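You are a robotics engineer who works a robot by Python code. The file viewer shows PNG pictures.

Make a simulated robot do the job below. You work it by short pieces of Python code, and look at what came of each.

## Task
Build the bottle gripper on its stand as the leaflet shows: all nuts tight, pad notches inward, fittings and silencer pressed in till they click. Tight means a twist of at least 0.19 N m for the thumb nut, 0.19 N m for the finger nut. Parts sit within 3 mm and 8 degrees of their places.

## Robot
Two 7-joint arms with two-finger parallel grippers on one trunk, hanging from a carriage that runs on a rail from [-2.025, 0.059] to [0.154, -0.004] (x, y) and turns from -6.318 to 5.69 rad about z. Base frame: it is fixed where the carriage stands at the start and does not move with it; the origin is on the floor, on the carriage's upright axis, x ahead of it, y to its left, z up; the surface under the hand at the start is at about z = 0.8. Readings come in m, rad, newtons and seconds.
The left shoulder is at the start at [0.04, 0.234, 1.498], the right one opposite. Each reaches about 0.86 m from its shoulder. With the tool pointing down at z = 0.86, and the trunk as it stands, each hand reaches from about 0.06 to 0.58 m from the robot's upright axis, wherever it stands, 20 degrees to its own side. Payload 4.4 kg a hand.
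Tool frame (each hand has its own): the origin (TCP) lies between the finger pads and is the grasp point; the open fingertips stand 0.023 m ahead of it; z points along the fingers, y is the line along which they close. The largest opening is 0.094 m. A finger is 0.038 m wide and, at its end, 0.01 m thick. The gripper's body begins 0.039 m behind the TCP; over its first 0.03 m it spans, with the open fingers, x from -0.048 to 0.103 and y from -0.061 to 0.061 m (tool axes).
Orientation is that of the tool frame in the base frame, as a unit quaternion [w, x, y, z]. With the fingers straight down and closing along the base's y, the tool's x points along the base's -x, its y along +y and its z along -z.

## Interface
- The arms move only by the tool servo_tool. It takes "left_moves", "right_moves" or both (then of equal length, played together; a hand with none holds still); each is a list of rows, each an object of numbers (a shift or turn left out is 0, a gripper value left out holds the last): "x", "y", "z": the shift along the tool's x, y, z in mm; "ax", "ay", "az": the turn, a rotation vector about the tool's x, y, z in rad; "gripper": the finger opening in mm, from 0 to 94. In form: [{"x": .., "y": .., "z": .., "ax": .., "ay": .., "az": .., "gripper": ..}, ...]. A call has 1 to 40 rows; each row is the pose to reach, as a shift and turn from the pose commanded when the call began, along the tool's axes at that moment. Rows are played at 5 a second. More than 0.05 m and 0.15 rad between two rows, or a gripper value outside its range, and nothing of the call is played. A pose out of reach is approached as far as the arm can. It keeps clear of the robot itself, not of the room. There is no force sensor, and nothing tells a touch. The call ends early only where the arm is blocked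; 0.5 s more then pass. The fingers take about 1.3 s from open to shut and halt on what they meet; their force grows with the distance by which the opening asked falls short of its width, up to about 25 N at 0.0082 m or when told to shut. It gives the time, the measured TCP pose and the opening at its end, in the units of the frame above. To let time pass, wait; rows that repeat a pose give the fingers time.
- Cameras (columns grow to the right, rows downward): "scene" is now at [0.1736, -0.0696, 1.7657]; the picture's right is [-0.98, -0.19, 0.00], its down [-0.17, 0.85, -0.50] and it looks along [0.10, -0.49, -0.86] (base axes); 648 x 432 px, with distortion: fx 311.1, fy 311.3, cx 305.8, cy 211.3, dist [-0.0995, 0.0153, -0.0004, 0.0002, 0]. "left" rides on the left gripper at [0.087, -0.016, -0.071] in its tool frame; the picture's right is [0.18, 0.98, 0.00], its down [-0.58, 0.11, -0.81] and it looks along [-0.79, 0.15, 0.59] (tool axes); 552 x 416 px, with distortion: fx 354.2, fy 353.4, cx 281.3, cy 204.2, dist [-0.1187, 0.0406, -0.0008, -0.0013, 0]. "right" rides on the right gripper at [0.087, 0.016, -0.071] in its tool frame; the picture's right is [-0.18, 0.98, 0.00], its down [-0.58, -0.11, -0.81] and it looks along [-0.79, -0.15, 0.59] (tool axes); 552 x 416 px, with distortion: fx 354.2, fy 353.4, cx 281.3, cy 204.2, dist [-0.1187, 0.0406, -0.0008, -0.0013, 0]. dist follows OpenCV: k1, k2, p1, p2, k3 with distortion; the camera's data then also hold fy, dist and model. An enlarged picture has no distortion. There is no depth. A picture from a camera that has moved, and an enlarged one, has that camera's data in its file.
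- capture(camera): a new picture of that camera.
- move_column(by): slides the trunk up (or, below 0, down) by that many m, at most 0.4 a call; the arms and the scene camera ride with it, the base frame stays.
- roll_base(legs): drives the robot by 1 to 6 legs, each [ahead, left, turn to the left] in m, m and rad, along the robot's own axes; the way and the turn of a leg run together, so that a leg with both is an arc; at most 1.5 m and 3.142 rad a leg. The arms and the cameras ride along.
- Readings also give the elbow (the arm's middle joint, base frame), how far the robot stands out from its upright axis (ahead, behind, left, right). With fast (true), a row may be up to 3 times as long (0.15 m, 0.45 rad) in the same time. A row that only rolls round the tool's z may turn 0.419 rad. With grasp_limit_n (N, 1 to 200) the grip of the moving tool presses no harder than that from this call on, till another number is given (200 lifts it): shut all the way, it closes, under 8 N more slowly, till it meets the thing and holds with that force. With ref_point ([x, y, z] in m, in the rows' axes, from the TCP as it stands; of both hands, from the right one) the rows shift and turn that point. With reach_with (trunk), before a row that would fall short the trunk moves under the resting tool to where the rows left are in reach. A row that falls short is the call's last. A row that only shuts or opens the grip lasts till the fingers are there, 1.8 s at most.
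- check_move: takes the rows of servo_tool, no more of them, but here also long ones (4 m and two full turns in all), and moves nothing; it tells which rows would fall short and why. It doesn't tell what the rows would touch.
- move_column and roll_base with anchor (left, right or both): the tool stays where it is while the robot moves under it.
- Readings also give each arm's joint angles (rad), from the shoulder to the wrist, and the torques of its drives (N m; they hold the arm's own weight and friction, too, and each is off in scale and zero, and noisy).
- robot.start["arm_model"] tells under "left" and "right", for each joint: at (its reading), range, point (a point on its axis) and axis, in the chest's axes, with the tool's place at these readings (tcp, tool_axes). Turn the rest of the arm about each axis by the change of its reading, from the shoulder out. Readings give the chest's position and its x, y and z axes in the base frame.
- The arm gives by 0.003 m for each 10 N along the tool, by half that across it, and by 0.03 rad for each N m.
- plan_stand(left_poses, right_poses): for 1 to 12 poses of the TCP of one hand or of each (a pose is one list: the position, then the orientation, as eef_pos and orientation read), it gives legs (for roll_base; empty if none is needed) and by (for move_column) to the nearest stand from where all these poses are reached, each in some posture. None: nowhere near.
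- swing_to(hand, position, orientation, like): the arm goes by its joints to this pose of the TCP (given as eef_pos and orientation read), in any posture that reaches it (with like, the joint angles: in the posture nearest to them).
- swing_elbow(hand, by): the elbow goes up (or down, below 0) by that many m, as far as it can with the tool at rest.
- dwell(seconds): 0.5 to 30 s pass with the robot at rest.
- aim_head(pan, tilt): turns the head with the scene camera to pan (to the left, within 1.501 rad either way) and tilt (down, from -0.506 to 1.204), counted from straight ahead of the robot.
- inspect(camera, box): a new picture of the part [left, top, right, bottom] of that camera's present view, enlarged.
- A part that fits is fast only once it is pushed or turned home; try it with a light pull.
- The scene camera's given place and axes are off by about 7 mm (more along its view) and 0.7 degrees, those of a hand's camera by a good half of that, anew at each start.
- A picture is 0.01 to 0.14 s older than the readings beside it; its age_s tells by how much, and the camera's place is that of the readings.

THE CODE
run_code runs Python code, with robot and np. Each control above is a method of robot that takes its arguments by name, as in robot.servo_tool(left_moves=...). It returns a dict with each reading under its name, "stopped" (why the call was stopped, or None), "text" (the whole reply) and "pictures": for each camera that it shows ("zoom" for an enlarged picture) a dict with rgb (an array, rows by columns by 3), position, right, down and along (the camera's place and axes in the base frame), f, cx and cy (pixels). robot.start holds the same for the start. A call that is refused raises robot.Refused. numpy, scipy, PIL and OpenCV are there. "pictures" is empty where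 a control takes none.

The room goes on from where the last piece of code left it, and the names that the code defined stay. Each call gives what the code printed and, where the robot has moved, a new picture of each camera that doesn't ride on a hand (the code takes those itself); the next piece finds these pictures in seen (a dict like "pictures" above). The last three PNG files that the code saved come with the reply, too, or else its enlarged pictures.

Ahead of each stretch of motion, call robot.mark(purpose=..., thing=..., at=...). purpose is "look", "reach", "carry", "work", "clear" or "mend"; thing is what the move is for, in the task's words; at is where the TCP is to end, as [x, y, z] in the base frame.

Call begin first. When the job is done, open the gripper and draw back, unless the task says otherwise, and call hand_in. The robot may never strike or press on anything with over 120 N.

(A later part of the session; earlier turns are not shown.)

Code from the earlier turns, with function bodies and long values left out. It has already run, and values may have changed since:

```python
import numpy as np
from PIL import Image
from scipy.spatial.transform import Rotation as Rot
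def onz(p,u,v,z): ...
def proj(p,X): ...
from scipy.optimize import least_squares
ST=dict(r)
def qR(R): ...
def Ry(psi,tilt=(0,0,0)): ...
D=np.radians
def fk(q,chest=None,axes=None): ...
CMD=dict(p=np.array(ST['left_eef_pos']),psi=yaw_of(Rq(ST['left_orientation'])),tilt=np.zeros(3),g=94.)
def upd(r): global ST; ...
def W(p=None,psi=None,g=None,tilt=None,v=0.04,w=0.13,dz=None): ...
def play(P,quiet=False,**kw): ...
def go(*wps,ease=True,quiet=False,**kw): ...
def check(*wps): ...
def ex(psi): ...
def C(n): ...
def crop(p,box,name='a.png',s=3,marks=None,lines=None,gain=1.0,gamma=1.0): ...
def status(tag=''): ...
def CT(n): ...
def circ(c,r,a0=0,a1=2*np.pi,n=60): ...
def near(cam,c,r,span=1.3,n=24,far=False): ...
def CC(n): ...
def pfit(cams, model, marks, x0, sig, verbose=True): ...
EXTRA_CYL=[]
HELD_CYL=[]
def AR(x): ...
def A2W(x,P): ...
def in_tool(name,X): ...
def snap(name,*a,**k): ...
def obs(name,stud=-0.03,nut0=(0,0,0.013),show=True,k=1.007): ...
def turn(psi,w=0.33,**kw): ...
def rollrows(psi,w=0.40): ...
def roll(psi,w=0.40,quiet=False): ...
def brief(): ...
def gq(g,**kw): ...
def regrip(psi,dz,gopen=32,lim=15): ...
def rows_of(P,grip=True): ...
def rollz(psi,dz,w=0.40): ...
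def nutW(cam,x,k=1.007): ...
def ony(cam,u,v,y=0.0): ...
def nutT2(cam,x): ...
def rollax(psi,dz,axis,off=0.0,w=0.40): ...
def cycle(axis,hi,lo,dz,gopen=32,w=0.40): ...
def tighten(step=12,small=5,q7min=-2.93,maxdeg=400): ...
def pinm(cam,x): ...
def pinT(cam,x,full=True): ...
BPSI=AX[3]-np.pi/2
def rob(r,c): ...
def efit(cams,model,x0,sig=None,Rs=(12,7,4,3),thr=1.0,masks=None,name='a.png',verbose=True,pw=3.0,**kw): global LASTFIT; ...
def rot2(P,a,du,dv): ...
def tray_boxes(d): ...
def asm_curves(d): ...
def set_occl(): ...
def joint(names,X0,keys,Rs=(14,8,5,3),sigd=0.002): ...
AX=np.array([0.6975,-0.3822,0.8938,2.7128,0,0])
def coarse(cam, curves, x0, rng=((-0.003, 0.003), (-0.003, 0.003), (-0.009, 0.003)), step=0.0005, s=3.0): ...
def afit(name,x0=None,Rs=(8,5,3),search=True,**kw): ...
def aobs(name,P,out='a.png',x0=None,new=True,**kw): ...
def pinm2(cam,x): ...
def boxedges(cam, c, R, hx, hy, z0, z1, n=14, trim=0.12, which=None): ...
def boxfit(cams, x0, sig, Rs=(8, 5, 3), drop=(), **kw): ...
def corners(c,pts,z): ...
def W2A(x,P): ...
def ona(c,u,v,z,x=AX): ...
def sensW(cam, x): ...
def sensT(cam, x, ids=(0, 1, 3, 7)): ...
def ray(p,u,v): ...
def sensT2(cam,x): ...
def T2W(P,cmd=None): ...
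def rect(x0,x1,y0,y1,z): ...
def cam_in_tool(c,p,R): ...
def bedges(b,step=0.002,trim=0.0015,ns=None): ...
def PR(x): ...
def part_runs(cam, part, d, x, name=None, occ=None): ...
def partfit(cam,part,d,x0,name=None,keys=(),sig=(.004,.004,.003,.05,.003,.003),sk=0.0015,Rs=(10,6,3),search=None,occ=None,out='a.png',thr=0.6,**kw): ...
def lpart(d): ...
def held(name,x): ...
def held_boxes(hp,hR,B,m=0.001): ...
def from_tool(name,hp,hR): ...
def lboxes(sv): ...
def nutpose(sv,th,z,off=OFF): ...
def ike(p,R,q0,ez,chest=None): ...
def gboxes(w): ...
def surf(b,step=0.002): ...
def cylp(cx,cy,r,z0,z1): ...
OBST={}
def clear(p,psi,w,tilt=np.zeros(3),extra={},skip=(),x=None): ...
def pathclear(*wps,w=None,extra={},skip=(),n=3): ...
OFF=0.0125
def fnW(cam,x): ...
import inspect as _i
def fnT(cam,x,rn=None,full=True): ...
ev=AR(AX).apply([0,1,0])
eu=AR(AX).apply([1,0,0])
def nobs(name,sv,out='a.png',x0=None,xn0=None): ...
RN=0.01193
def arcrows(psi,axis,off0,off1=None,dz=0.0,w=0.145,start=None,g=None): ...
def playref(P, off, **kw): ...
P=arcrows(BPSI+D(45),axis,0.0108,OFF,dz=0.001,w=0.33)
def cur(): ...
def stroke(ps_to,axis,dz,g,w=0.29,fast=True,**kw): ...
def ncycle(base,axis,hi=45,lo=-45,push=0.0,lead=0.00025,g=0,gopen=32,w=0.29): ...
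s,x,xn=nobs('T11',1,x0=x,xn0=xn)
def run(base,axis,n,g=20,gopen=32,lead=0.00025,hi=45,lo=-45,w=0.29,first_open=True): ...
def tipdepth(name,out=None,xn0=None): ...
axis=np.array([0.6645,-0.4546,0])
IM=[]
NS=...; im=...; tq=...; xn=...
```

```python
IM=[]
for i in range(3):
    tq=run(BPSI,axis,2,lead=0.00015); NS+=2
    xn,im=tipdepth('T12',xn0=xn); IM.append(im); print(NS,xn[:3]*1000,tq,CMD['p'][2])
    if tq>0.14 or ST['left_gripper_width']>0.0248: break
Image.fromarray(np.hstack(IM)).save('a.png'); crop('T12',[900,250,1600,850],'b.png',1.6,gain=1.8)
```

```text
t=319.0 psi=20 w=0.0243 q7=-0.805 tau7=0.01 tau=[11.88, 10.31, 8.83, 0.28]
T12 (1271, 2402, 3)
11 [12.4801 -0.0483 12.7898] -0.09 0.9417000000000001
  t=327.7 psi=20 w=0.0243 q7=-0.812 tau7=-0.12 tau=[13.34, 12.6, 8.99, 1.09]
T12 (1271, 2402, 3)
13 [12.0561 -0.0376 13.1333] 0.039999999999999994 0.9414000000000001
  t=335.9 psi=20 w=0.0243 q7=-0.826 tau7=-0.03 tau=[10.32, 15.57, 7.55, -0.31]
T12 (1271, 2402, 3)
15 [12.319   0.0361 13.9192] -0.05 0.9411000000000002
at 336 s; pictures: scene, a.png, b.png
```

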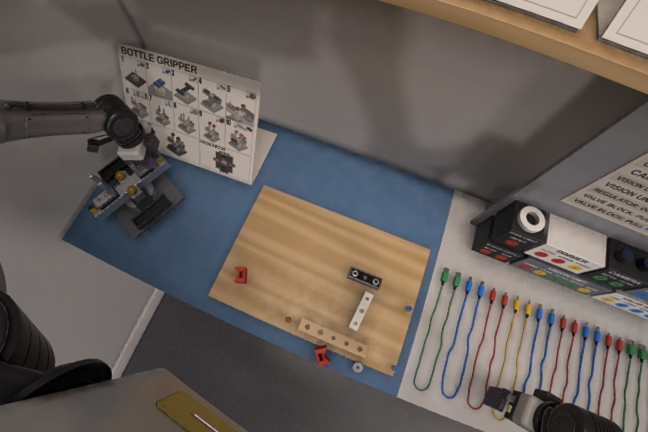

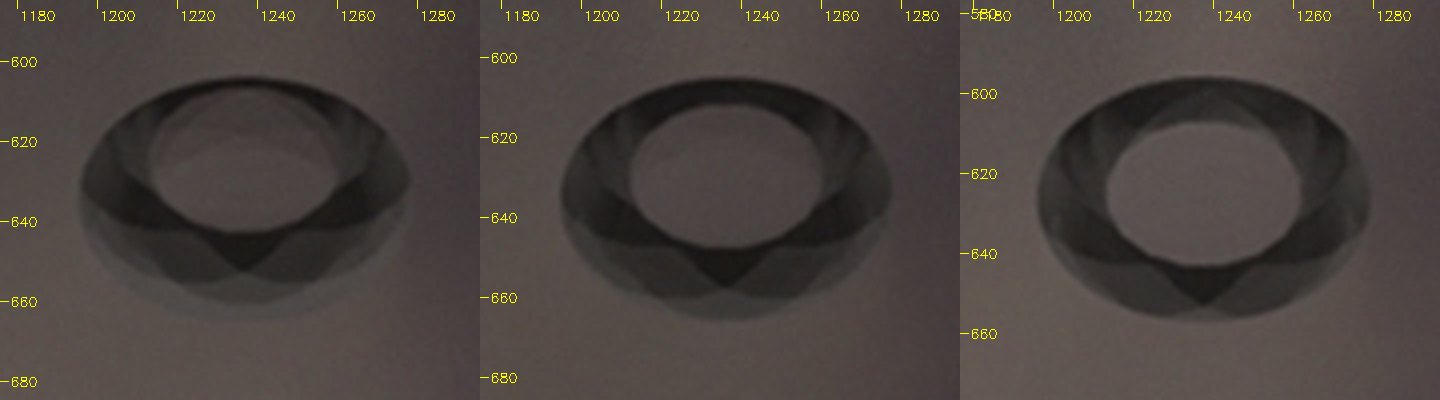

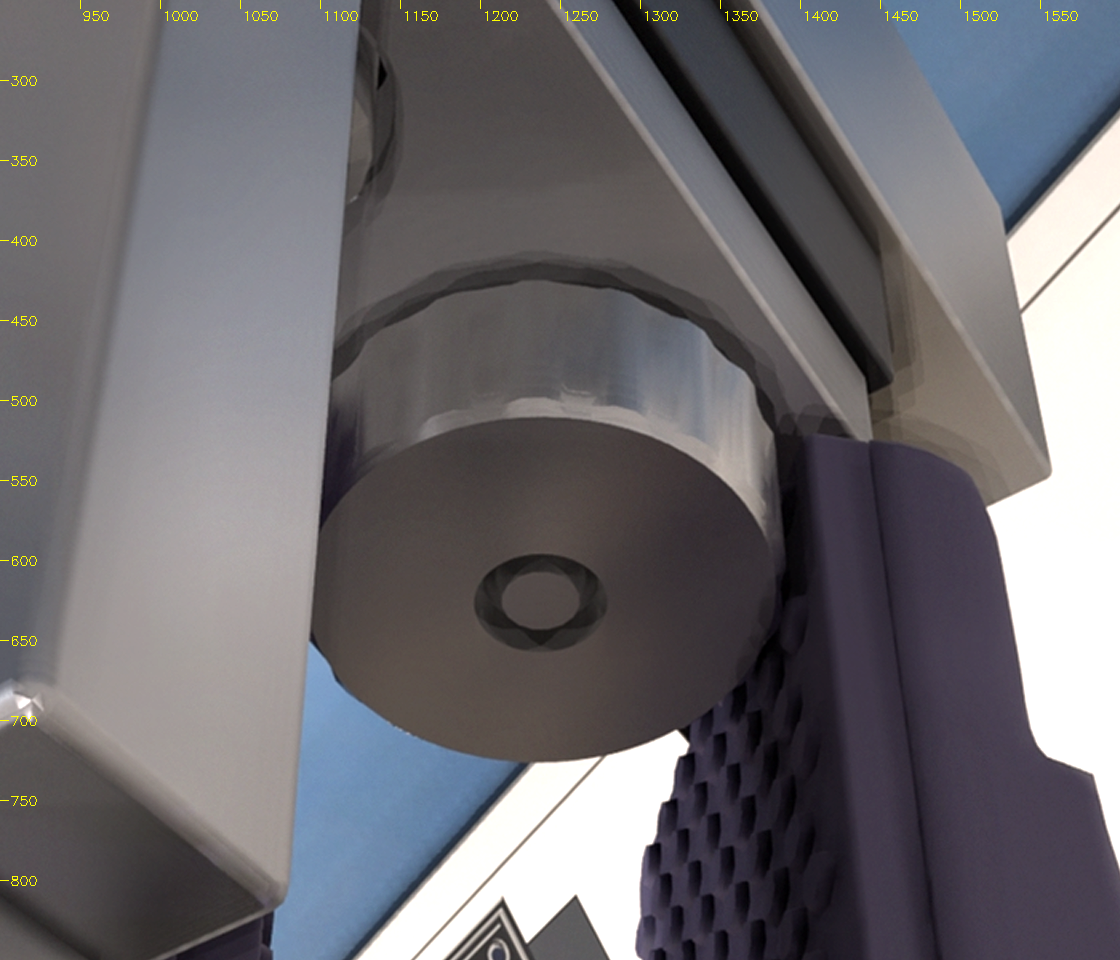

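```python
def tipfit(name,xn_,d0):
    y=efit(CT(name),lambda c,y:[circ(xn_[:3]+[0,y[2],-y[0]],y[1],n=30)],[d0,0.00205,0],sig=[.001,.0001,.0002],Rs=(4,3,2),thr=0.3,name=None,verbose=False); return y[0]
dt=tipfit('T12',xn,-0.0002); print('tip above nut top',dt*1000)
IM=[]
for i in range(3):
    tq=run(BPSI,axis,1,lead=0.0001); NS+=1
    xn,im=tipdepth('T12',xn0=xn); IM.append(im); d1=tipfit('T12',xn,dt+0.0002); print(NS,xn[:3]*1000,round(tq,2),'tip',round(d1*1000,2)); adv=d1-dt; dt=d1
    if tq>0.14 or ST['left_gripper_width']>0.0246 or adv<0.00015: break
Image.fromarray(np.hstack(IM)).save('a.png'); crop('T12',[900,250,1600,850],'b.png',1.6,gain=1.8)
```

```text
tip above nut top -0.2312088860388184
  t=340.6 psi=20 w=0.0243 q7=-0.817 tau7=-0.1 tau=[15.35, 14.9, 10.53, -0.62]
T12 (1271, 2402, 3)
16 [11.7654  0.051  13.4235] 0.02 tip -0.01
  t=345.5 psi=20 w=0.023 q7=-0.813 tau7=-0.08 tau=[11.25, 13.2, 7.76, -0.69]
T12 (1271, 2402, 3)
17 [12.1106 -0.0574 14.7895] -0.0 tip 0.02
at 346 s; pictures: scene, a.png, b.png
```

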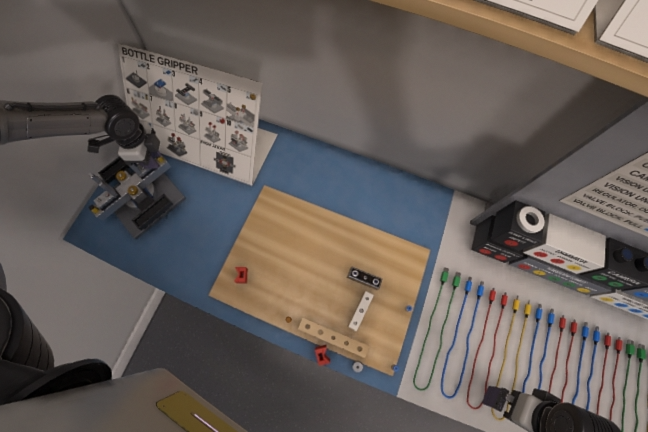

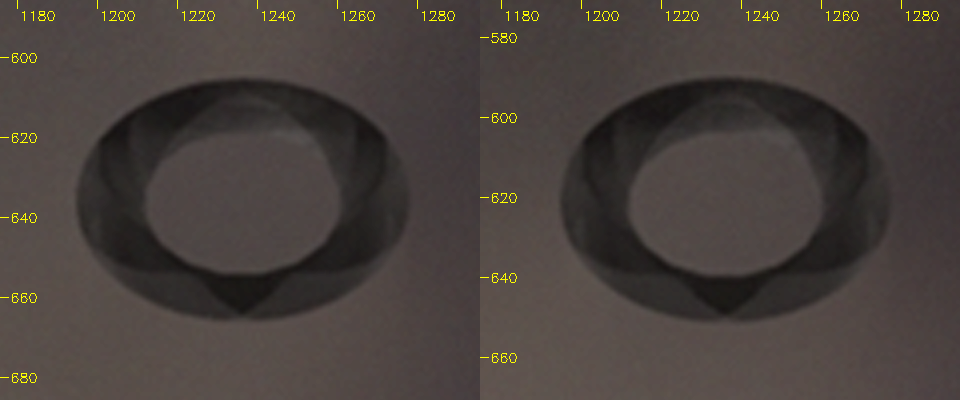

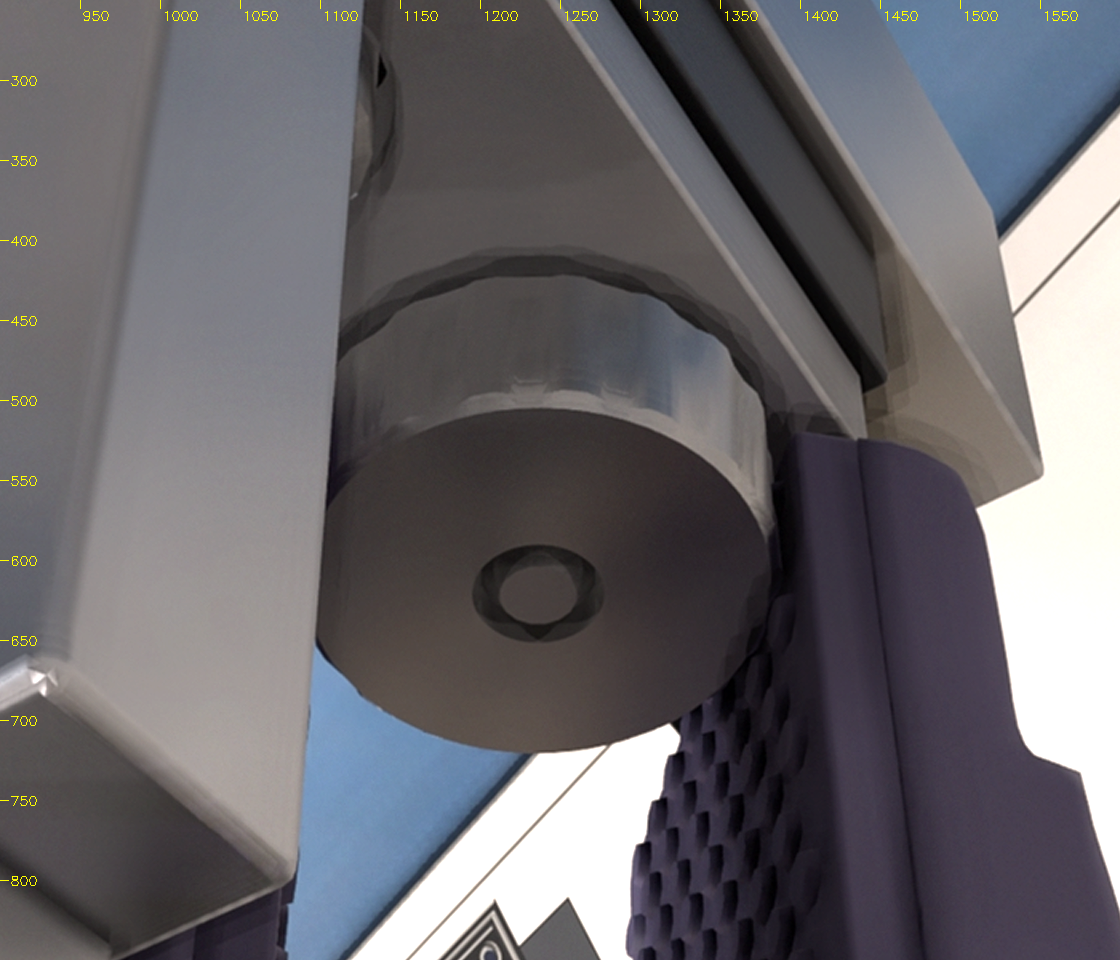

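```python
def tq7(n=4):
    return -(ST['left_joint torques'][6]+0.08)
def arcstep(deg,axis,w=0.06):
    ps=CMD['psi']-D(deg); n=max(1,int(np.ceil(D(deg)/w))); k=cur(); P=[]
    for f in np.arange(1,n+1)/n:
        a=k[3]+(ps-k[3])*f; P.append(np.r_[np.array(axis[:2])-OFF*ex(a)[:2],k[2],a,k[4:]])
    play(np.array(P),True); brief()
def readings(n=5):
    T=[]
    for i in range(n):
        r=robot.capture(camera='left'); T.append(r.get('left_joint torques',[np.nan]*7)[6])
    return T
stroke(BPSI,axis,0,32); gq(0); brief(); w0=ST['left_gripper_width']; print(readings(3))
for i in range(4):
    arcstep(4,axis)
    if tq7()>0.36 or ST['left_gripper_width']-w0>0.0011: break
print(readings(4))
```

```text
t=348.9 psi=65 w=0.0226 q7=-0.07 tau7=-0.07 tau=[12.74, 13.15, 8.15, -0.57]
[nan, nan, nan]
  t=349.7 psi=61 w=0.0226 q7=-0.133 tau7=-0.51 tau=[12.31, 13.88, 8.57, -0.86]
[nan, nan, nan, nan]
at 350 s; pictures: scene
```

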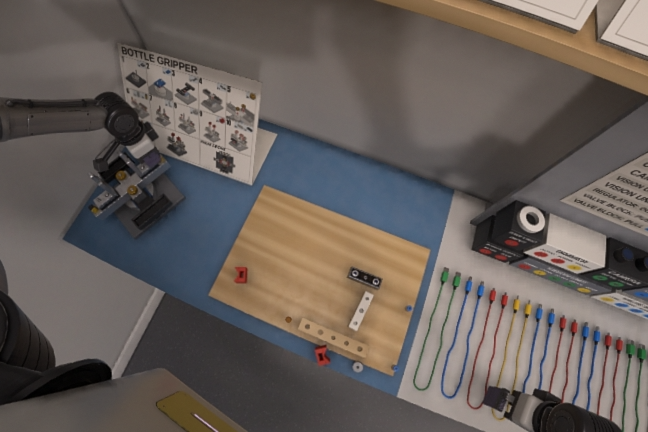

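```python
arcstep(2,axis); print(tq7())
```

```text
t=350.2 psi=59 w=0.0226 q7=-0.164 tau7=-0.39 tau=[12.03, 13.08, 8.46, -0.64]
0.31
at 350 s; pictures: scene
```

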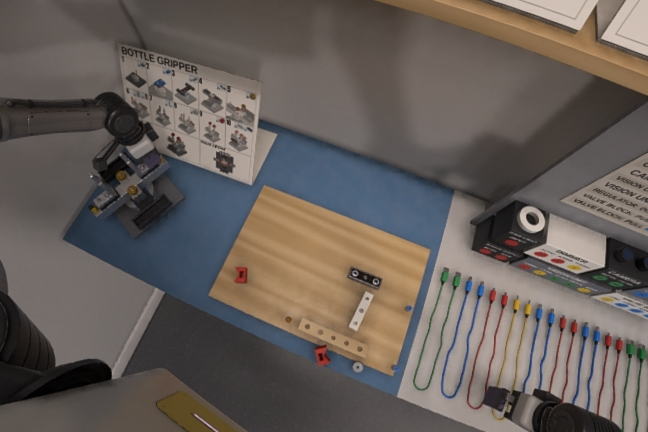

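```python
arcstep(5,axis); print(tq7())
```

```text
t=351.6 psi=54 w=0.0226 q7=-0.251 tau7=-0.5 tau=[14.73, 10.48, 9.62, -0.38]
0.42
at 352 s; pictures: scene
```

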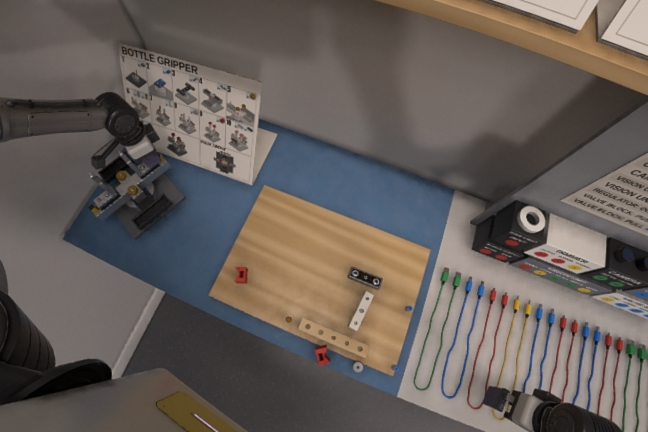

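```python
c=C('SF')
N2=onz(c,1702,1360.5,0.816); print('nut',N2)
print('rack'); RK=corners(c,[(1770,1222),(1747.5,1300),(1333,1114.5),(1361,1043)],0.819); print(RK.round(4))
for q in [(1550,1251),(1640,1292),(1790,1358),(1880,1398)]: print('edge',onz(c,*q,0.808).round(4))
crop('SF',[1400,1150,2050,1450],'a.png',2,gain=1.1)
```

```text
nut [-0.0175 -0.1829  0.816 ]
rack
centre [ 0.0604 -0.2268  0.819 ] sides [ 29.9 175.6  29.4 175. ] dirs [ 89.6  -1.7 -91.4 178.5]
[[-0.0273 -0.2394  0.819 ]
 [-0.0272 -0.2095  0.819 ]
 [ 0.1483 -0.2146  0.819 ]
 [ 0.1476 -0.2439  0.819 ]]
edge [ 0.0493 -0.1981  0.808 ]
edge [ 0.0112 -0.1969  0.808 ]
edge [-0.051  -0.1956  0.808 ]
edge [-0.0877 -0.1947  0.808 ]
at 352 s; pictures: a.png
```

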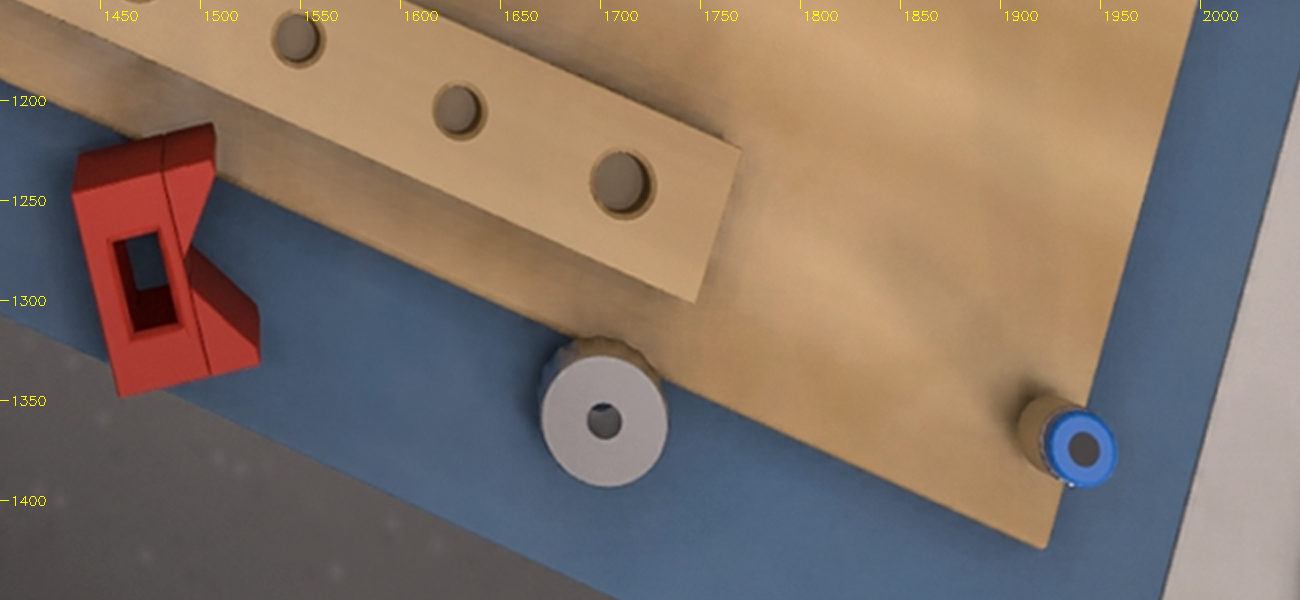

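```python
OBST['fnut+1']=cylp(0,0.079,0.0125,0.022,0.034); EXTRA_CYL.append(((0,0.079),0.0128,(0.019,0.0342))); HELD_CYL[:]=[]
robot.mark(purpose='clear',thing='finger nut',at=[float(a) for a in CMD['p']+0.012*ev+[0,0,0.06]])
gq(38); brief()
p=CMD['p'].copy(); ps=D(-91.5)
tg=N2-OFF*ex(ps); tg[2]=0.856
path=[W(p+0.003*ev+[0,0,0.016],v=0.02),W(p+0.018*ev+0.008*eu+[0,0,0.05],v=0.035),W(p+0.02*ev+0.08*eu+[0,0,0.062],v=0.045),W([0.30,-0.31,0.96],psi=D(-20),v=0.048,w=0.14),W([tg[0]+0.02,tg[1]-0.008,0.885],psi=ps,v=0.048,w=0.14),W(tg,v=0.025)]
pathclear(*path); check(*path)
```

```text
t=353.1 psi=54 w=0.0376 q7=-0.243 tau7=-0.08 tau=[12.18, 13.22, 8.19, 0.1]
((np.float64(6.0), 'tip-1', 'fnut+1'), 0, [0.656, -0.466, 0.951])
((np.float64(6.1), 'tip-1', 'fnut+1'), 0, [0.657, -0.466, 0.947])
((np.float64(6.2), 'tip-1', 'fnut+1'), 0, [0.657, -0.465, 0.944])
25 every row is in reach
at 353 s; pictures: scene
```

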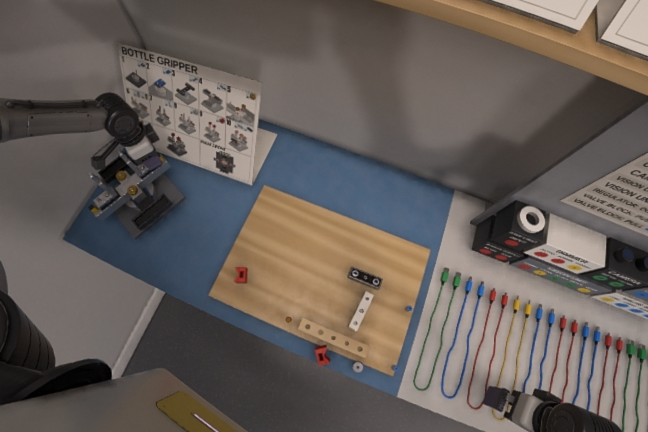

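```python
robot.mark(purpose='reach',thing='finger nut',at=[float(tg[0]),float(tg[1]),0.83])
go(*path); print(ST['left_elbow'])
snap('U1',save=None); cam=CC('U1')
def fnW2(cam,x): return [circ(x[:3],0.0034*RN/0.0118,n=30),near(cam,x[:3],RN,1.5,36,far=True),near(cam,x[:3],RN,1.3,30),near(cam,x[:3]-[0,0,0.0094],0.0123*RN/0.0118,1.0,30)]
x0=N2+coarse(cam,fnW2(cam,N2),N2,rng=((-.005,.005),(-.005,.005),(-.002,.002)))
xw=efit(cam,fnW2,x0,sig=[.003,.003,.003],Rs=(10,6,3),name='a.png',thr=0.5,box=[700,50,1750,800],s=1.2)
t=in_tool('U1',xw); print(t*1000)
```

```text
t=358.5 pos=[-0.0176 -0.1697  0.8562] err_mm=[-0.46  0.66  0.2 ] psi=-91.5 dpsi=-0.19 tilt=[-0.0001 -0.0019] w=0.0376
   q=[0.908, -0.168, -2.128, 1.59, 0.867, -1.25, -0.909] tau=[16.35, -8.54, 8.15, 5.74, -0.02, 0.13, -0.03] stop=None
[0.2289, -0.3464, 1.1406]
U1 (1271, 2402, 3)
fit [-0.0184 -0.1833  0.8136] sd [0.03 0.11 0.18] {'inl': 60, 'n': 126, 'med': 1.112588069604115}
[12.9708  0.8693 42.4155]
at 358 s; pictures: scene, a.png
```

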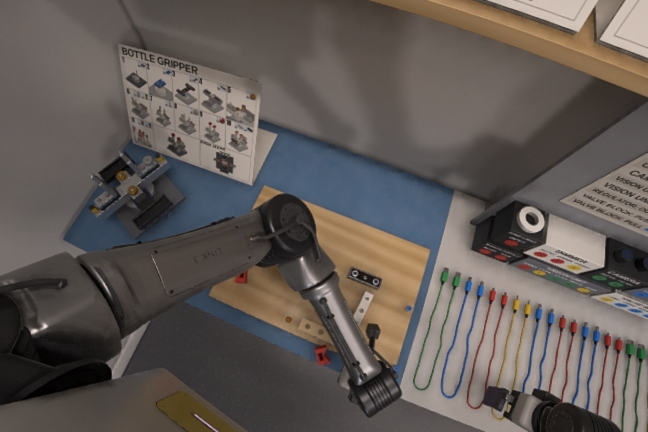

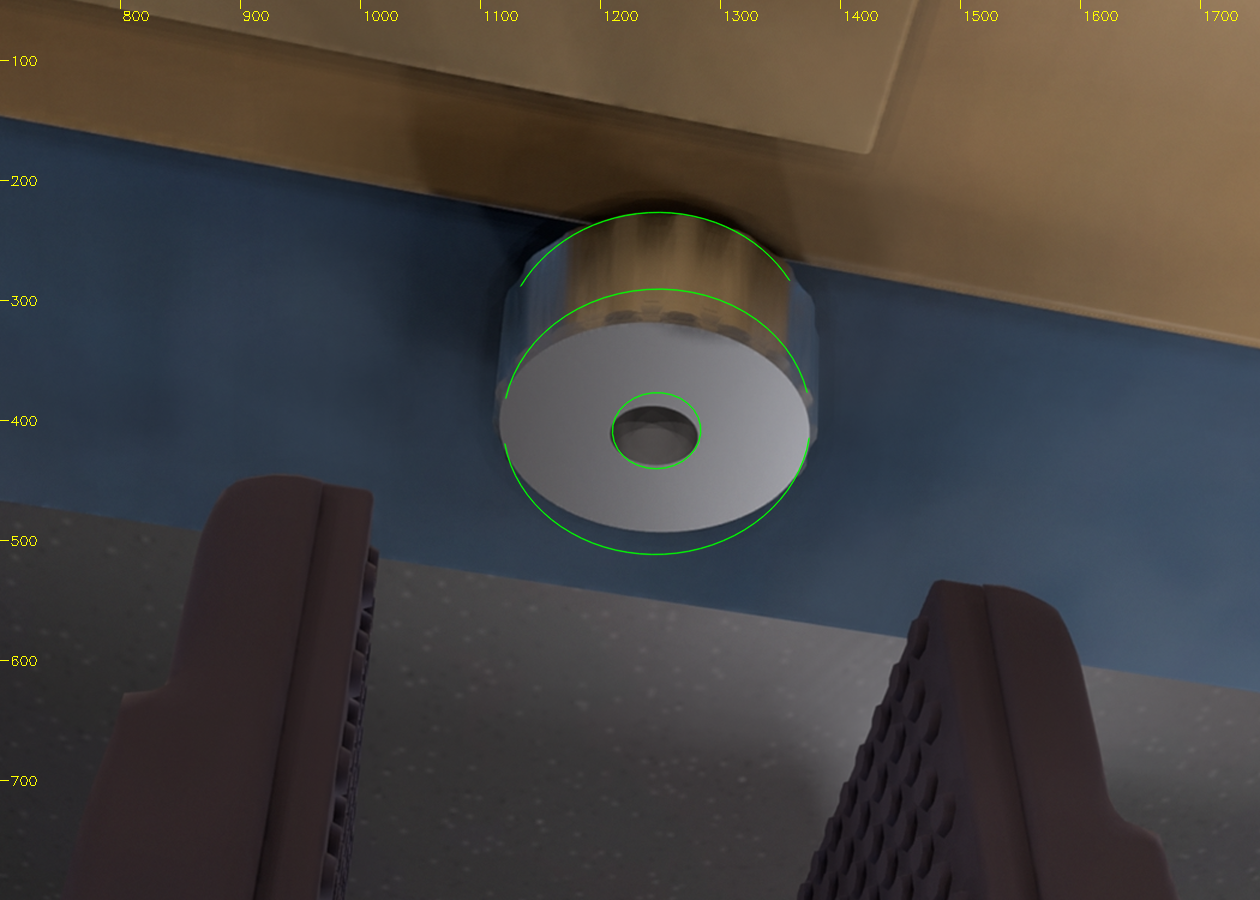

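```python
def fnT3(cam,x):
    R=Rot.from_rotvec([x[3],x[4],0]); k=RN/0.0118; T=lambda P:R.apply(P*k)+x[:3]
    return [T(circ([0,0,0],0.0034,n=30)),T(circ([0,0,0],0.0118,D(100),D(260),36)),T(circ([0,0,0],0.0118,D(-80),D(70),36)),T(circ([0,0,0.0093],0.0123,D(-60),D(45),24))]
ct=CT('U1')
mk=[(0,(1245,387)),(0,(1246,437)),(0,(1209,410)),(0,(1282,414)),(1,(1250,492)),(1,(1160,465)),(1,(1340,467)),(2,(1245,319)),(2,(1160,343)),(2,(1340,355)),(3,(1248,226))]
y=pfit(ct,fnT3,mk,[0.013,0.001,0.040,0,0.25],[.01,.01,.01,.5,.5])
y=efit(ct,fnT3,y,sig=[.003,.003,.003,.1,.1],Rs=(6,4,3),thr=0.5,name='a.png',box=[1000,150,1500,550],s=2.4,gain=1.4)
Rt=Ry(CMD['psi'],CMD['tilt']); top=Rt.apply(y[:3])+CMD['p']; axd=Rt.apply(Rot.from_rotvec([y[3],y[4],0]).apply([0,0,1]))
print('top',top,'axis down',axd,np.degrees(np.arccos(-axd[2])),'bottom centre',top+0.015*axd)
```

```text
pfit [ 0.0132  0.0007  0.0415 -0.0093  0.2816] sd [ 1.34  0.31  1.92 20.05 20.03] res [-0.7 -0.5  0.4  0.3 -1.   0.4  0.6 -0.9  4.2  3.1 -3.1]
fit [ 0.0136  0.0005  0.0409 -0.0027  0.268 ] sd [0.1  0.03 0.15 2.52 2.24] {'inl': 125, 'n': 126, 'med': 0.1272334214102704}
top [-0.018  -0.1839  0.8151] axis down [-0.0096 -0.2647 -0.9643] 15.358424112385947 bottom centre [-0.0182 -0.1879  0.8006]
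at 358 s; pictures: a.png
```

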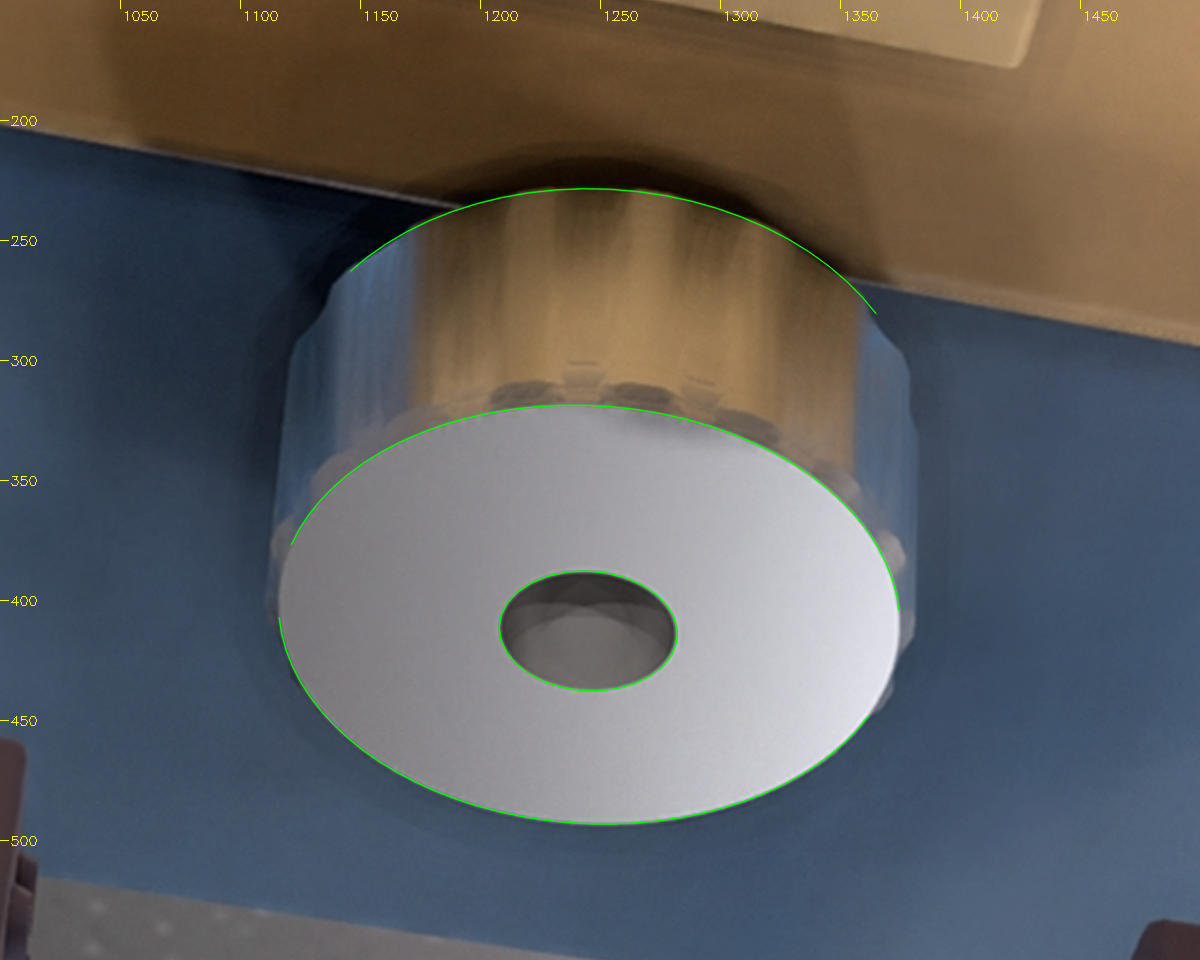

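```python
cam=CC('U1')
for q in [(760,474),(1100,522),(1400,571),(1700,616)]: print('table edge',onz(cam,*q,0.801).round(4))
for q in [(800,160),(1000,198),(1600,313)]: print('board edge',onz(cam,*q,0.808).round(4))
rv=np.cross([0,0,-1],axd); rv=rv/np.linalg.norm(rv)*np.arccos(-axd[2]); print(rv)
Rg=Ry(CMD['psi'],rv); grip_at=np.array([0.0115,0,0.0160])
tg=top-Rg.apply(grip_at); print(tg)
for xx in (-0.019,-0.01,0,0.019): print(xx,(tg+Rg.apply([xx,0.018,0.023])).round(4))
pre=tg-Rg.apply([0,0,0.016])
path=[W(pre,tilt=rv,v=0.02,w=0.1),W(tg,v=0.012)]
check(*path)
```

```text
table edge [ 0.0307 -0.1578  0.801 ]
table edge [-0.0064 -0.1573  0.801 ]
table edge [-0.0414 -0.1559  0.801 ]
table edge [-0.0787 -0.155   0.801 ]
board edge [ 0.0223 -0.1973  0.808 ]
board edge [ 0.0055 -0.1967  0.808 ]
board edge [-0.0494 -0.1948  0.808 ]
[-0.2679  0.0097  0.    ]
[-0.0176 -0.1686  0.8275]
-0.019 [-0.0353 -0.1559  0.8003]
-0.01 [-0.0356 -0.1646  0.8027]
0 [-0.0358 -0.1742  0.8053]
0.019 [-0.0363 -0.1925  0.8104]
6 every row is in reach
at 358 s; pictures: scene
```

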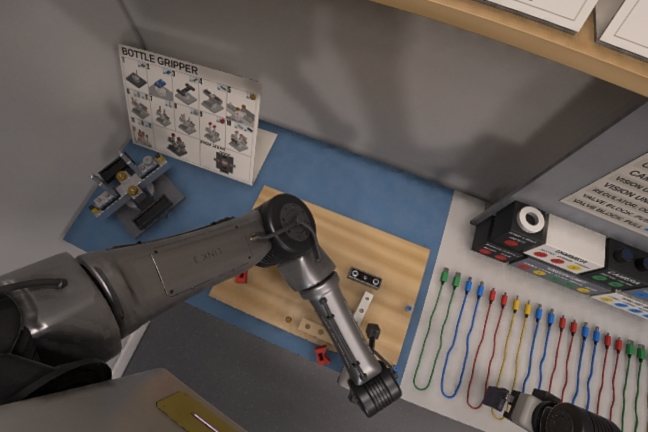

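```python
grip_at=np.array([0.0105,0,0.0175])
tg=top-Rg.apply(grip_at); pre=tg-Rg.apply([0,0,0.010])
go(W(pre,tilt=rv,v=0.015,w=0.08)); print(ST['left_elbow'])
snap('U2',save=None)
y=efit(CT('U2'),fnT3,list(grip_at+[0,0,0.010])+[0,0],sig=[.003,.003,.003,.03,.03],Rs=(20,12,6,3),thr=0.5,name='a.png',box=[900,200,1600,750],s=1.7,gain=1.4)
```

```text
t=359.7 pos=[-0.0186 -0.1669  0.8384] err_mm=[-1.04 -0.37 -0.47] psi=-91.5 dpsi=-0.13 tilt=[-0.268   0.0088] w=0.0376
   q=[0.752, -0.175, -2.108, 1.545, 0.527, -1.478, -0.871] tau=[14.13, -11.31, 7.17, 5.74, -0.29, -0.25, -0.02] stop=None
[0.2352, -0.303, 1.0995]
U2 (1271, 2402, 3)
fit [ 0.0099  0.0006  0.0271  0.0016 -0.0038] sd [0.1  0.02 0.13 3.06 2.66] {'inl': 121, 'n': 126, 'med': 0.26050936954138126}
at 360 s; pictures: scene, a.png
```

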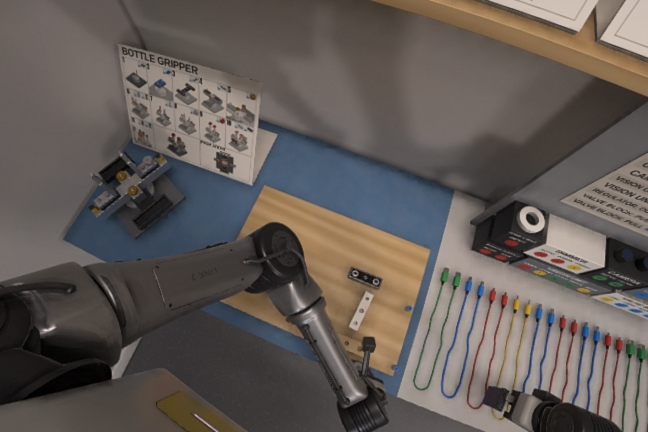

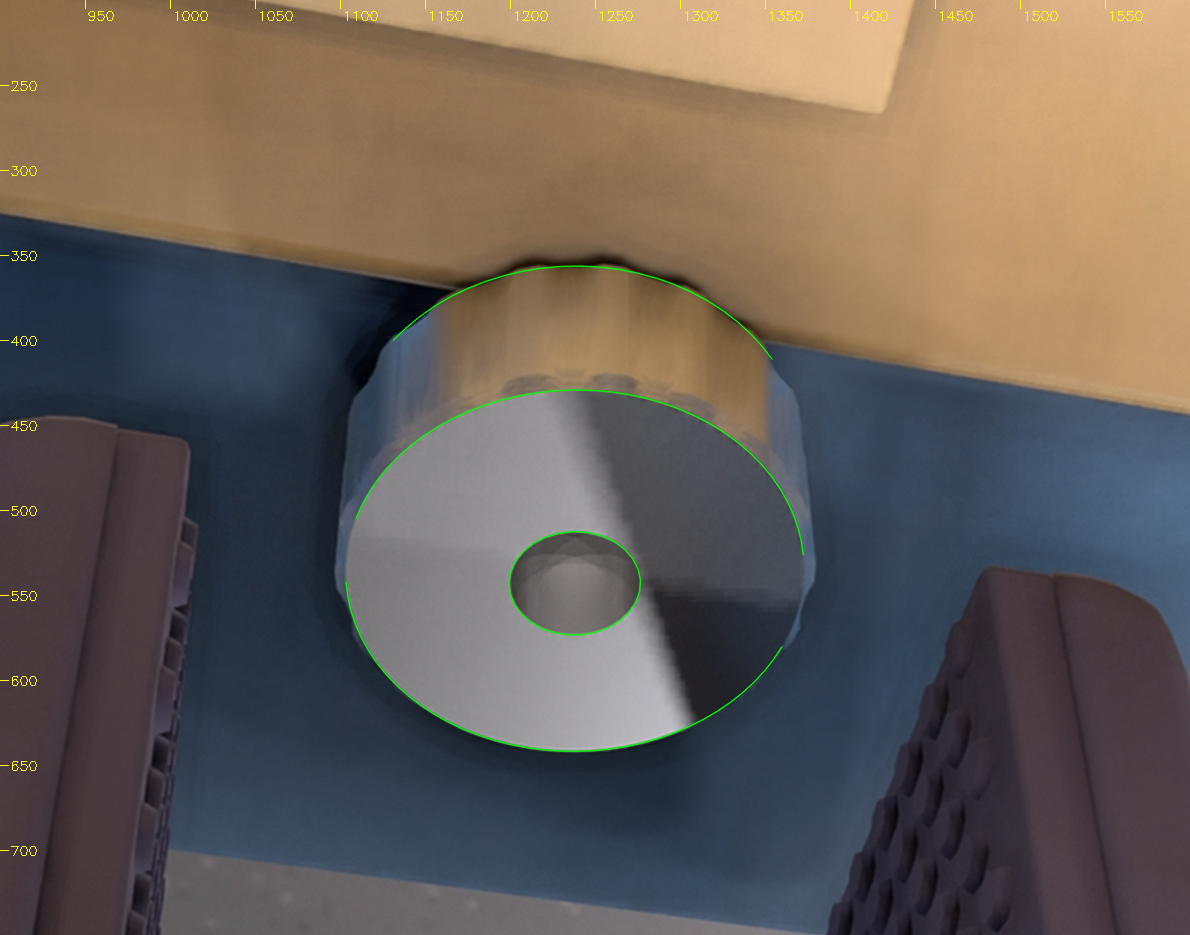

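```python
d=y[:3]-grip_at; d[1]*=0.7; d[0]*=0.7
go(W(CMD['p']+Rg.apply(d),v=0.008),quiet=True)
gq(0); brief()
snap('U3',save=None)
xn=efit(CT('U3'),fnT,list(grip_at)+[0,0],sig=[.003,.003,.003,.03,.03],Rs=(16,8,4,3),thr=0.5,name='a.png',box=[900,200,1600,800],s=1.6,gain=1.6)
```

```text
t=361.2 psi=-92 w=0.0236 q7=-0.876 tau7=-0.07 tau=[13.5, -11.11, 7.36, 6.07]
U3 (1271, 2402, 3)
fit [ 0.0103 -0.0001  0.019   0.0012 -0.0002] sd [0.13 0.03 0.15 3.52 2.76] {'inl': 99, 'n': 102, 'med': 0.29097090442089824}
at 361 s; pictures: scene, a.png
```

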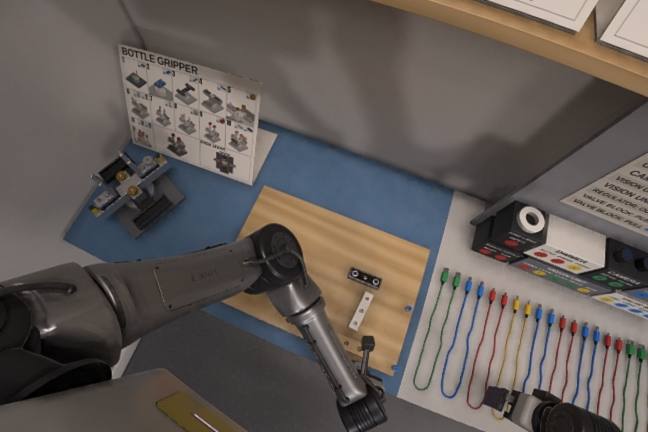

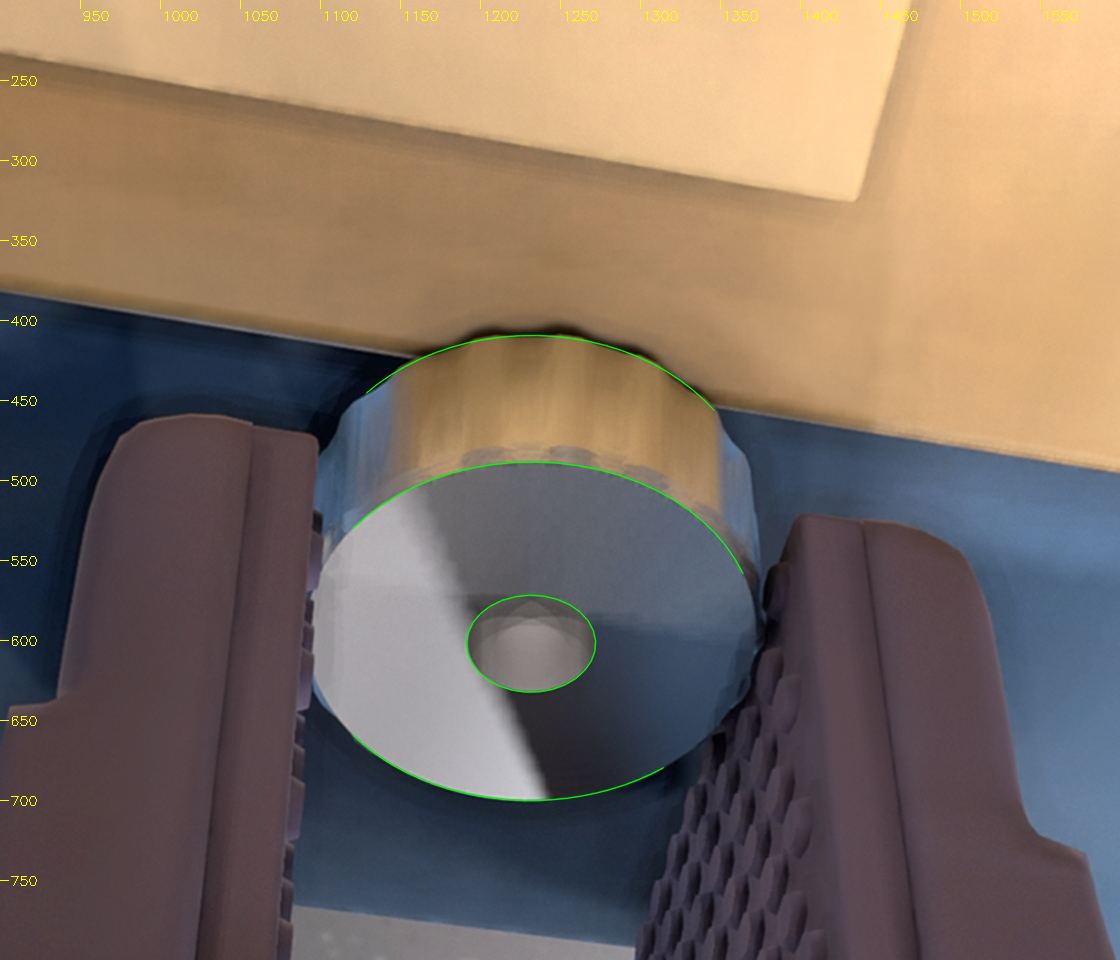

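```python
off=0.0103
qn=np.array(ST['left_joint angles'])
def near_ik(p,R,q0):
    def f(q):
        a,b,e=fk(q); return np.concatenate([(a-p)*1000,Rot.from_matrix(b@R.as_matrix().T).as_rotvec()*300,(q-q0)*0.1])
    return least_squares(f,q0).x
pl=np.array([0.0,-0.19,0.93]); qa=near_ik(pl,Ry(CMD['psi']),qn); print('start',qa.round(2))
tg,ps=nutpose(-1,D(38),AX[2]+0.076,off)
pe=tg+0.05*eu-0.035*ev+[0,0,0.07]
qb,e,el=ike(pe,Ry(ps),np.array([-0.26,0.33,0.96,1.76,0.42,-1.86,2.8]),1.09); print('end',pe,qb.round(2),e,el)
for ez in (1.08,1.1,1.12,1.14): 
    q_,e,el=ike(pe,Ry(ps),qb,ez); print(ez,q_.round(2),round(e,2),el.round(3))
for f in np.linspace(0,1,11):
    a,b,el=fk(qa+(qb-qa)*f); print(round(f,1),a.round(3),'tool z',b[:,2].round(2),'elbow',el.round(3))
```

```text
start [ 0.89 -0.03 -1.9   1.82  0.83 -1.5  -0.98]
end [ 0.697  -0.2477  1.0398] [-0.56  0.42  1.02  2.11  0.77 -1.99  3.04] 2.1073019021426647e-13 [0.5765 0.035  1.09  ]
1.08 [-0.52  0.4   1.03  2.11  0.73 -2.02  3.  ] 0.0 [0.567 0.027 1.08 ]
1.1 [-0.6   0.44  1.    2.11  0.8  -1.95  3.08] 0.0 [0.586 0.042 1.1  ]
1.12 [-0.68  0.49  0.98  2.11  0.87 -1.89  3.15] 0.0 [0.602 0.054 1.12 ]
1.14 [-0.75  0.53  0.96  2.11  0.92 -1.82  3.2 ] 0.0 [0.617 0.063 1.14 ]
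0.0 [-0.   -0.19  0.93] tool z [-0. -0. -1.] elbow [ 0.276 -0.359  1.135]
0.1 [-0.033 -0.202  0.976] tool z [-0.14  0.14 -0.98] elbow [ 0.297 -0.332  1.102]
0.2 [-0.038 -0.242  1.008] tool z [-0.28  0.23 -0.93] elbow [ 0.321 -0.302  1.073]
0.3 [-0.012 -0.297  1.022] tool z [-0.39  0.25 -0.88] elbow [ 0.349 -0.267  1.049]
0.4 [ 0.046 -0.352  1.015] tool z [-0.47  0.23 -0.85] elbow [ 0.38  -0.229  1.03 ]
0.5 [ 0.131 -0.393  0.995] tool z [-0.51  0.18 -0.84] elbow [ 0.413 -0.188  1.019]
0.6 [ 0.239 -0.41   0.972] tool z [-0.5   0.11 -0.86] elbow [ 0.447 -0.143  1.015]
0.7 [ 0.359 -0.401  0.956] tool z [-0.43  0.05 -0.9 ] elbow [ 0.482 -0.097  1.02 ]
0.8 [ 0.483 -0.367  0.959] tool z [-0.32  0.01 -0.95] elbow [ 0.516 -0.051  1.034]
0.9 [ 0.598 -0.313  0.986] tool z [-0.18 -0.01 -0.98] elbow [ 0.547 -0.006  1.058]
1.0 [ 0.697 -0.248  1.04 ] tool z [-0.  0. -1.] elbow [0.576 0.035 1.09 ]
at 361 s; pictures: none, as the robot has not moved
```

```python
for pe in ([0.60,-0.24,0.99],[0.62,-0.25,0.99],[0.55,-0.27,0.98]):
    pe=np.array(pe)
    for ez in (1.03,1.05,1.07):
        q_,e,el=ike(pe,Ry(ps),np.array([-0.26,0.33,0.96,2.0,0.42,-1.86,2.8]),ez); print(pe,ez,q_.round(2),round(e,2),el.round(3))
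for z in (0.99,0.97,0.945):
    p_,ps_=nutpose(-1,D(38),z,off)
    for ez in (1.04,1.06,1.08):
        q_,e,el=ike(p_,Ry(ps_),np.array([-0.26,0.33,0.96,1.8,0.42,-1.86,2.8]),ez); print(z,ez,q_.round(2),round(e,2),el.round(3))
```

```text
[ 0.6  -0.24  0.99] 1.03 [-0.4   0.08  0.91  2.27  0.41 -2.04  2.9 ] 0.0 [0.451 0.024 1.03 ]
[ 0.6  -0.24  0.99] 1.05 [-0.51  0.17  0.84  2.27  0.53 -1.97  3.06] 0.0 [0.488 0.05  1.05 ]
[ 0.6  -0.24  0.99] 1.07 [-0.59  0.25  0.79  2.27  0.61 -1.9   3.17] 0.0 [0.518 0.066 1.07 ]
[ 0.62 -0.25  0.99] 1.03 [-0.38  0.13  0.93  2.21  0.42 -2.04  2.89] 0.0 [0.467 0.012 1.03 ]
[ 0.62 -0.25  0.99] 1.05 [-0.48  0.21  0.86  2.21  0.54 -1.97  3.03] 0.0 [0.501 0.037 1.05 ]
[ 0.62 -0.25  0.99] 1.07 [-0.57  0.29  0.81  2.21  0.63 -1.9   3.14] 0.0 [0.53  0.054 1.07 ]
[ 0.55 -0.27  0.98] 1.03 [-0.41  0.11  0.71  2.29  0.38 -2.01  3.1 ] 0.0 [0.454 0.022 1.03 ]
[ 0.55 -0.27  0.98] 1.05 [-0.5   0.22  0.63  2.29  0.49 -1.94  3.26] 0.0 [0.499 0.04  1.05 ]
[ 0.55 -0.27  0.98] 1.07 [-0.57  0.32  0.58  2.29  0.57 -1.87  3.38] 0.0 [0.534 0.049 1.07 ]
0.99 1.04 [-0.21  0.35  1.03  1.85  0.4  -2.01  2.72] 0.0 [ 0.531 -0.064  1.04 ]
0.99 1.06 [-0.33  0.42  0.95  1.85  0.55 -1.94  2.87] 0.0 [ 0.562 -0.034  1.06 ]
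0.99 1.08 [-0.43  0.48  0.9   1.85  0.66 -1.87  2.97] 0.0 [ 0.586 -0.015  1.08 ]
0.97 1.04 [-0.23  0.34  1.    1.81  0.41 -1.94  2.73] 0.0 [ 0.53  -0.057  1.04 ]
0.97 1.06 [-0.35  0.41  0.92  1.81  0.55 -1.87  2.87] 0.0 [ 0.56  -0.029  1.06 ]
0.97 1.08 [-0.44  0.48  0.87  1.81  0.66 -1.81  2.98] 0.0 [ 0.585 -0.011  1.08 ]
0.945 1.04 [-0.25  0.33  0.97  1.76  0.41 -1.86  2.74] 0.0 [ 0.528 -0.05   1.04 ]
0.945 1.06 [-0.36  0.41  0.89  1.76  0.55 -1.8   2.88] 0.0 [ 0.559 -0.024  1.06 ]
0.945 1.08 [-0.45  0.48  0.82  1.76  0.65 -1.73  2.98] 0.0 [ 0.584 -0.008  1.08 ]
at 361 s; pictures: none, as the robot has not moved
```

```python
pe=np.array([0.61,-0.25,0.985]); pse=BPSI+np.pi-D(5)
qb,e,el=ike(pe,Ry(pse),np.array([-0.5,0.25,0.8,2.2,0.6,-1.9,2.4]),1.06); print(qb.round(2),e,el)
def R2pt(M):
    z=M[:,2]; rv=np.cross([0,0,-1],z); n=np.linalg.norm(rv); rv=rv/n*np.arccos(-z[2]) if n>1e-9 else np.zeros(3)
    M0=Rot.from_rotvec(rv).inv().as_matrix()@M; return np.arctan2(M0[1,0],M0[0,0]),rv
for f in np.linspace(0,1,11):
    a,b,el=fk(qa+(qb-qa)*f); ps_,rv_=R2pt(b); dd=pe-pl; dev=np.linalg.norm(np.cross(a-pl,dd))/np.linalg.norm(dd)
    print(round(f,1),a.round(3),'psi',round(np.degrees(ps_)),'lean',round(np.degrees(np.linalg.norm(rv_))),'dev',round(dev,3),'elbow',el.round(2),clear(a,ps_,0.024,rv_)[0] if f>0.6 else '')
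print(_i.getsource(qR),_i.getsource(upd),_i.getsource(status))
```

```text
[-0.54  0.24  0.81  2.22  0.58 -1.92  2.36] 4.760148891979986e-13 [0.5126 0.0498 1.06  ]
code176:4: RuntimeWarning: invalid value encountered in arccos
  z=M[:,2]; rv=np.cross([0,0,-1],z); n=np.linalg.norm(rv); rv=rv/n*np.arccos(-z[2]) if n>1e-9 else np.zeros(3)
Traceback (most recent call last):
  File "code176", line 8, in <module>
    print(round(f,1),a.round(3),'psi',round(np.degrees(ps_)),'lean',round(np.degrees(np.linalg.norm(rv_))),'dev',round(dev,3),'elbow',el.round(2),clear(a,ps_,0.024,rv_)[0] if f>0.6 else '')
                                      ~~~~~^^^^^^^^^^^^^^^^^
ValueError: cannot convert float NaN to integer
at 361 s; pictures: none, as the robot has not moved
```

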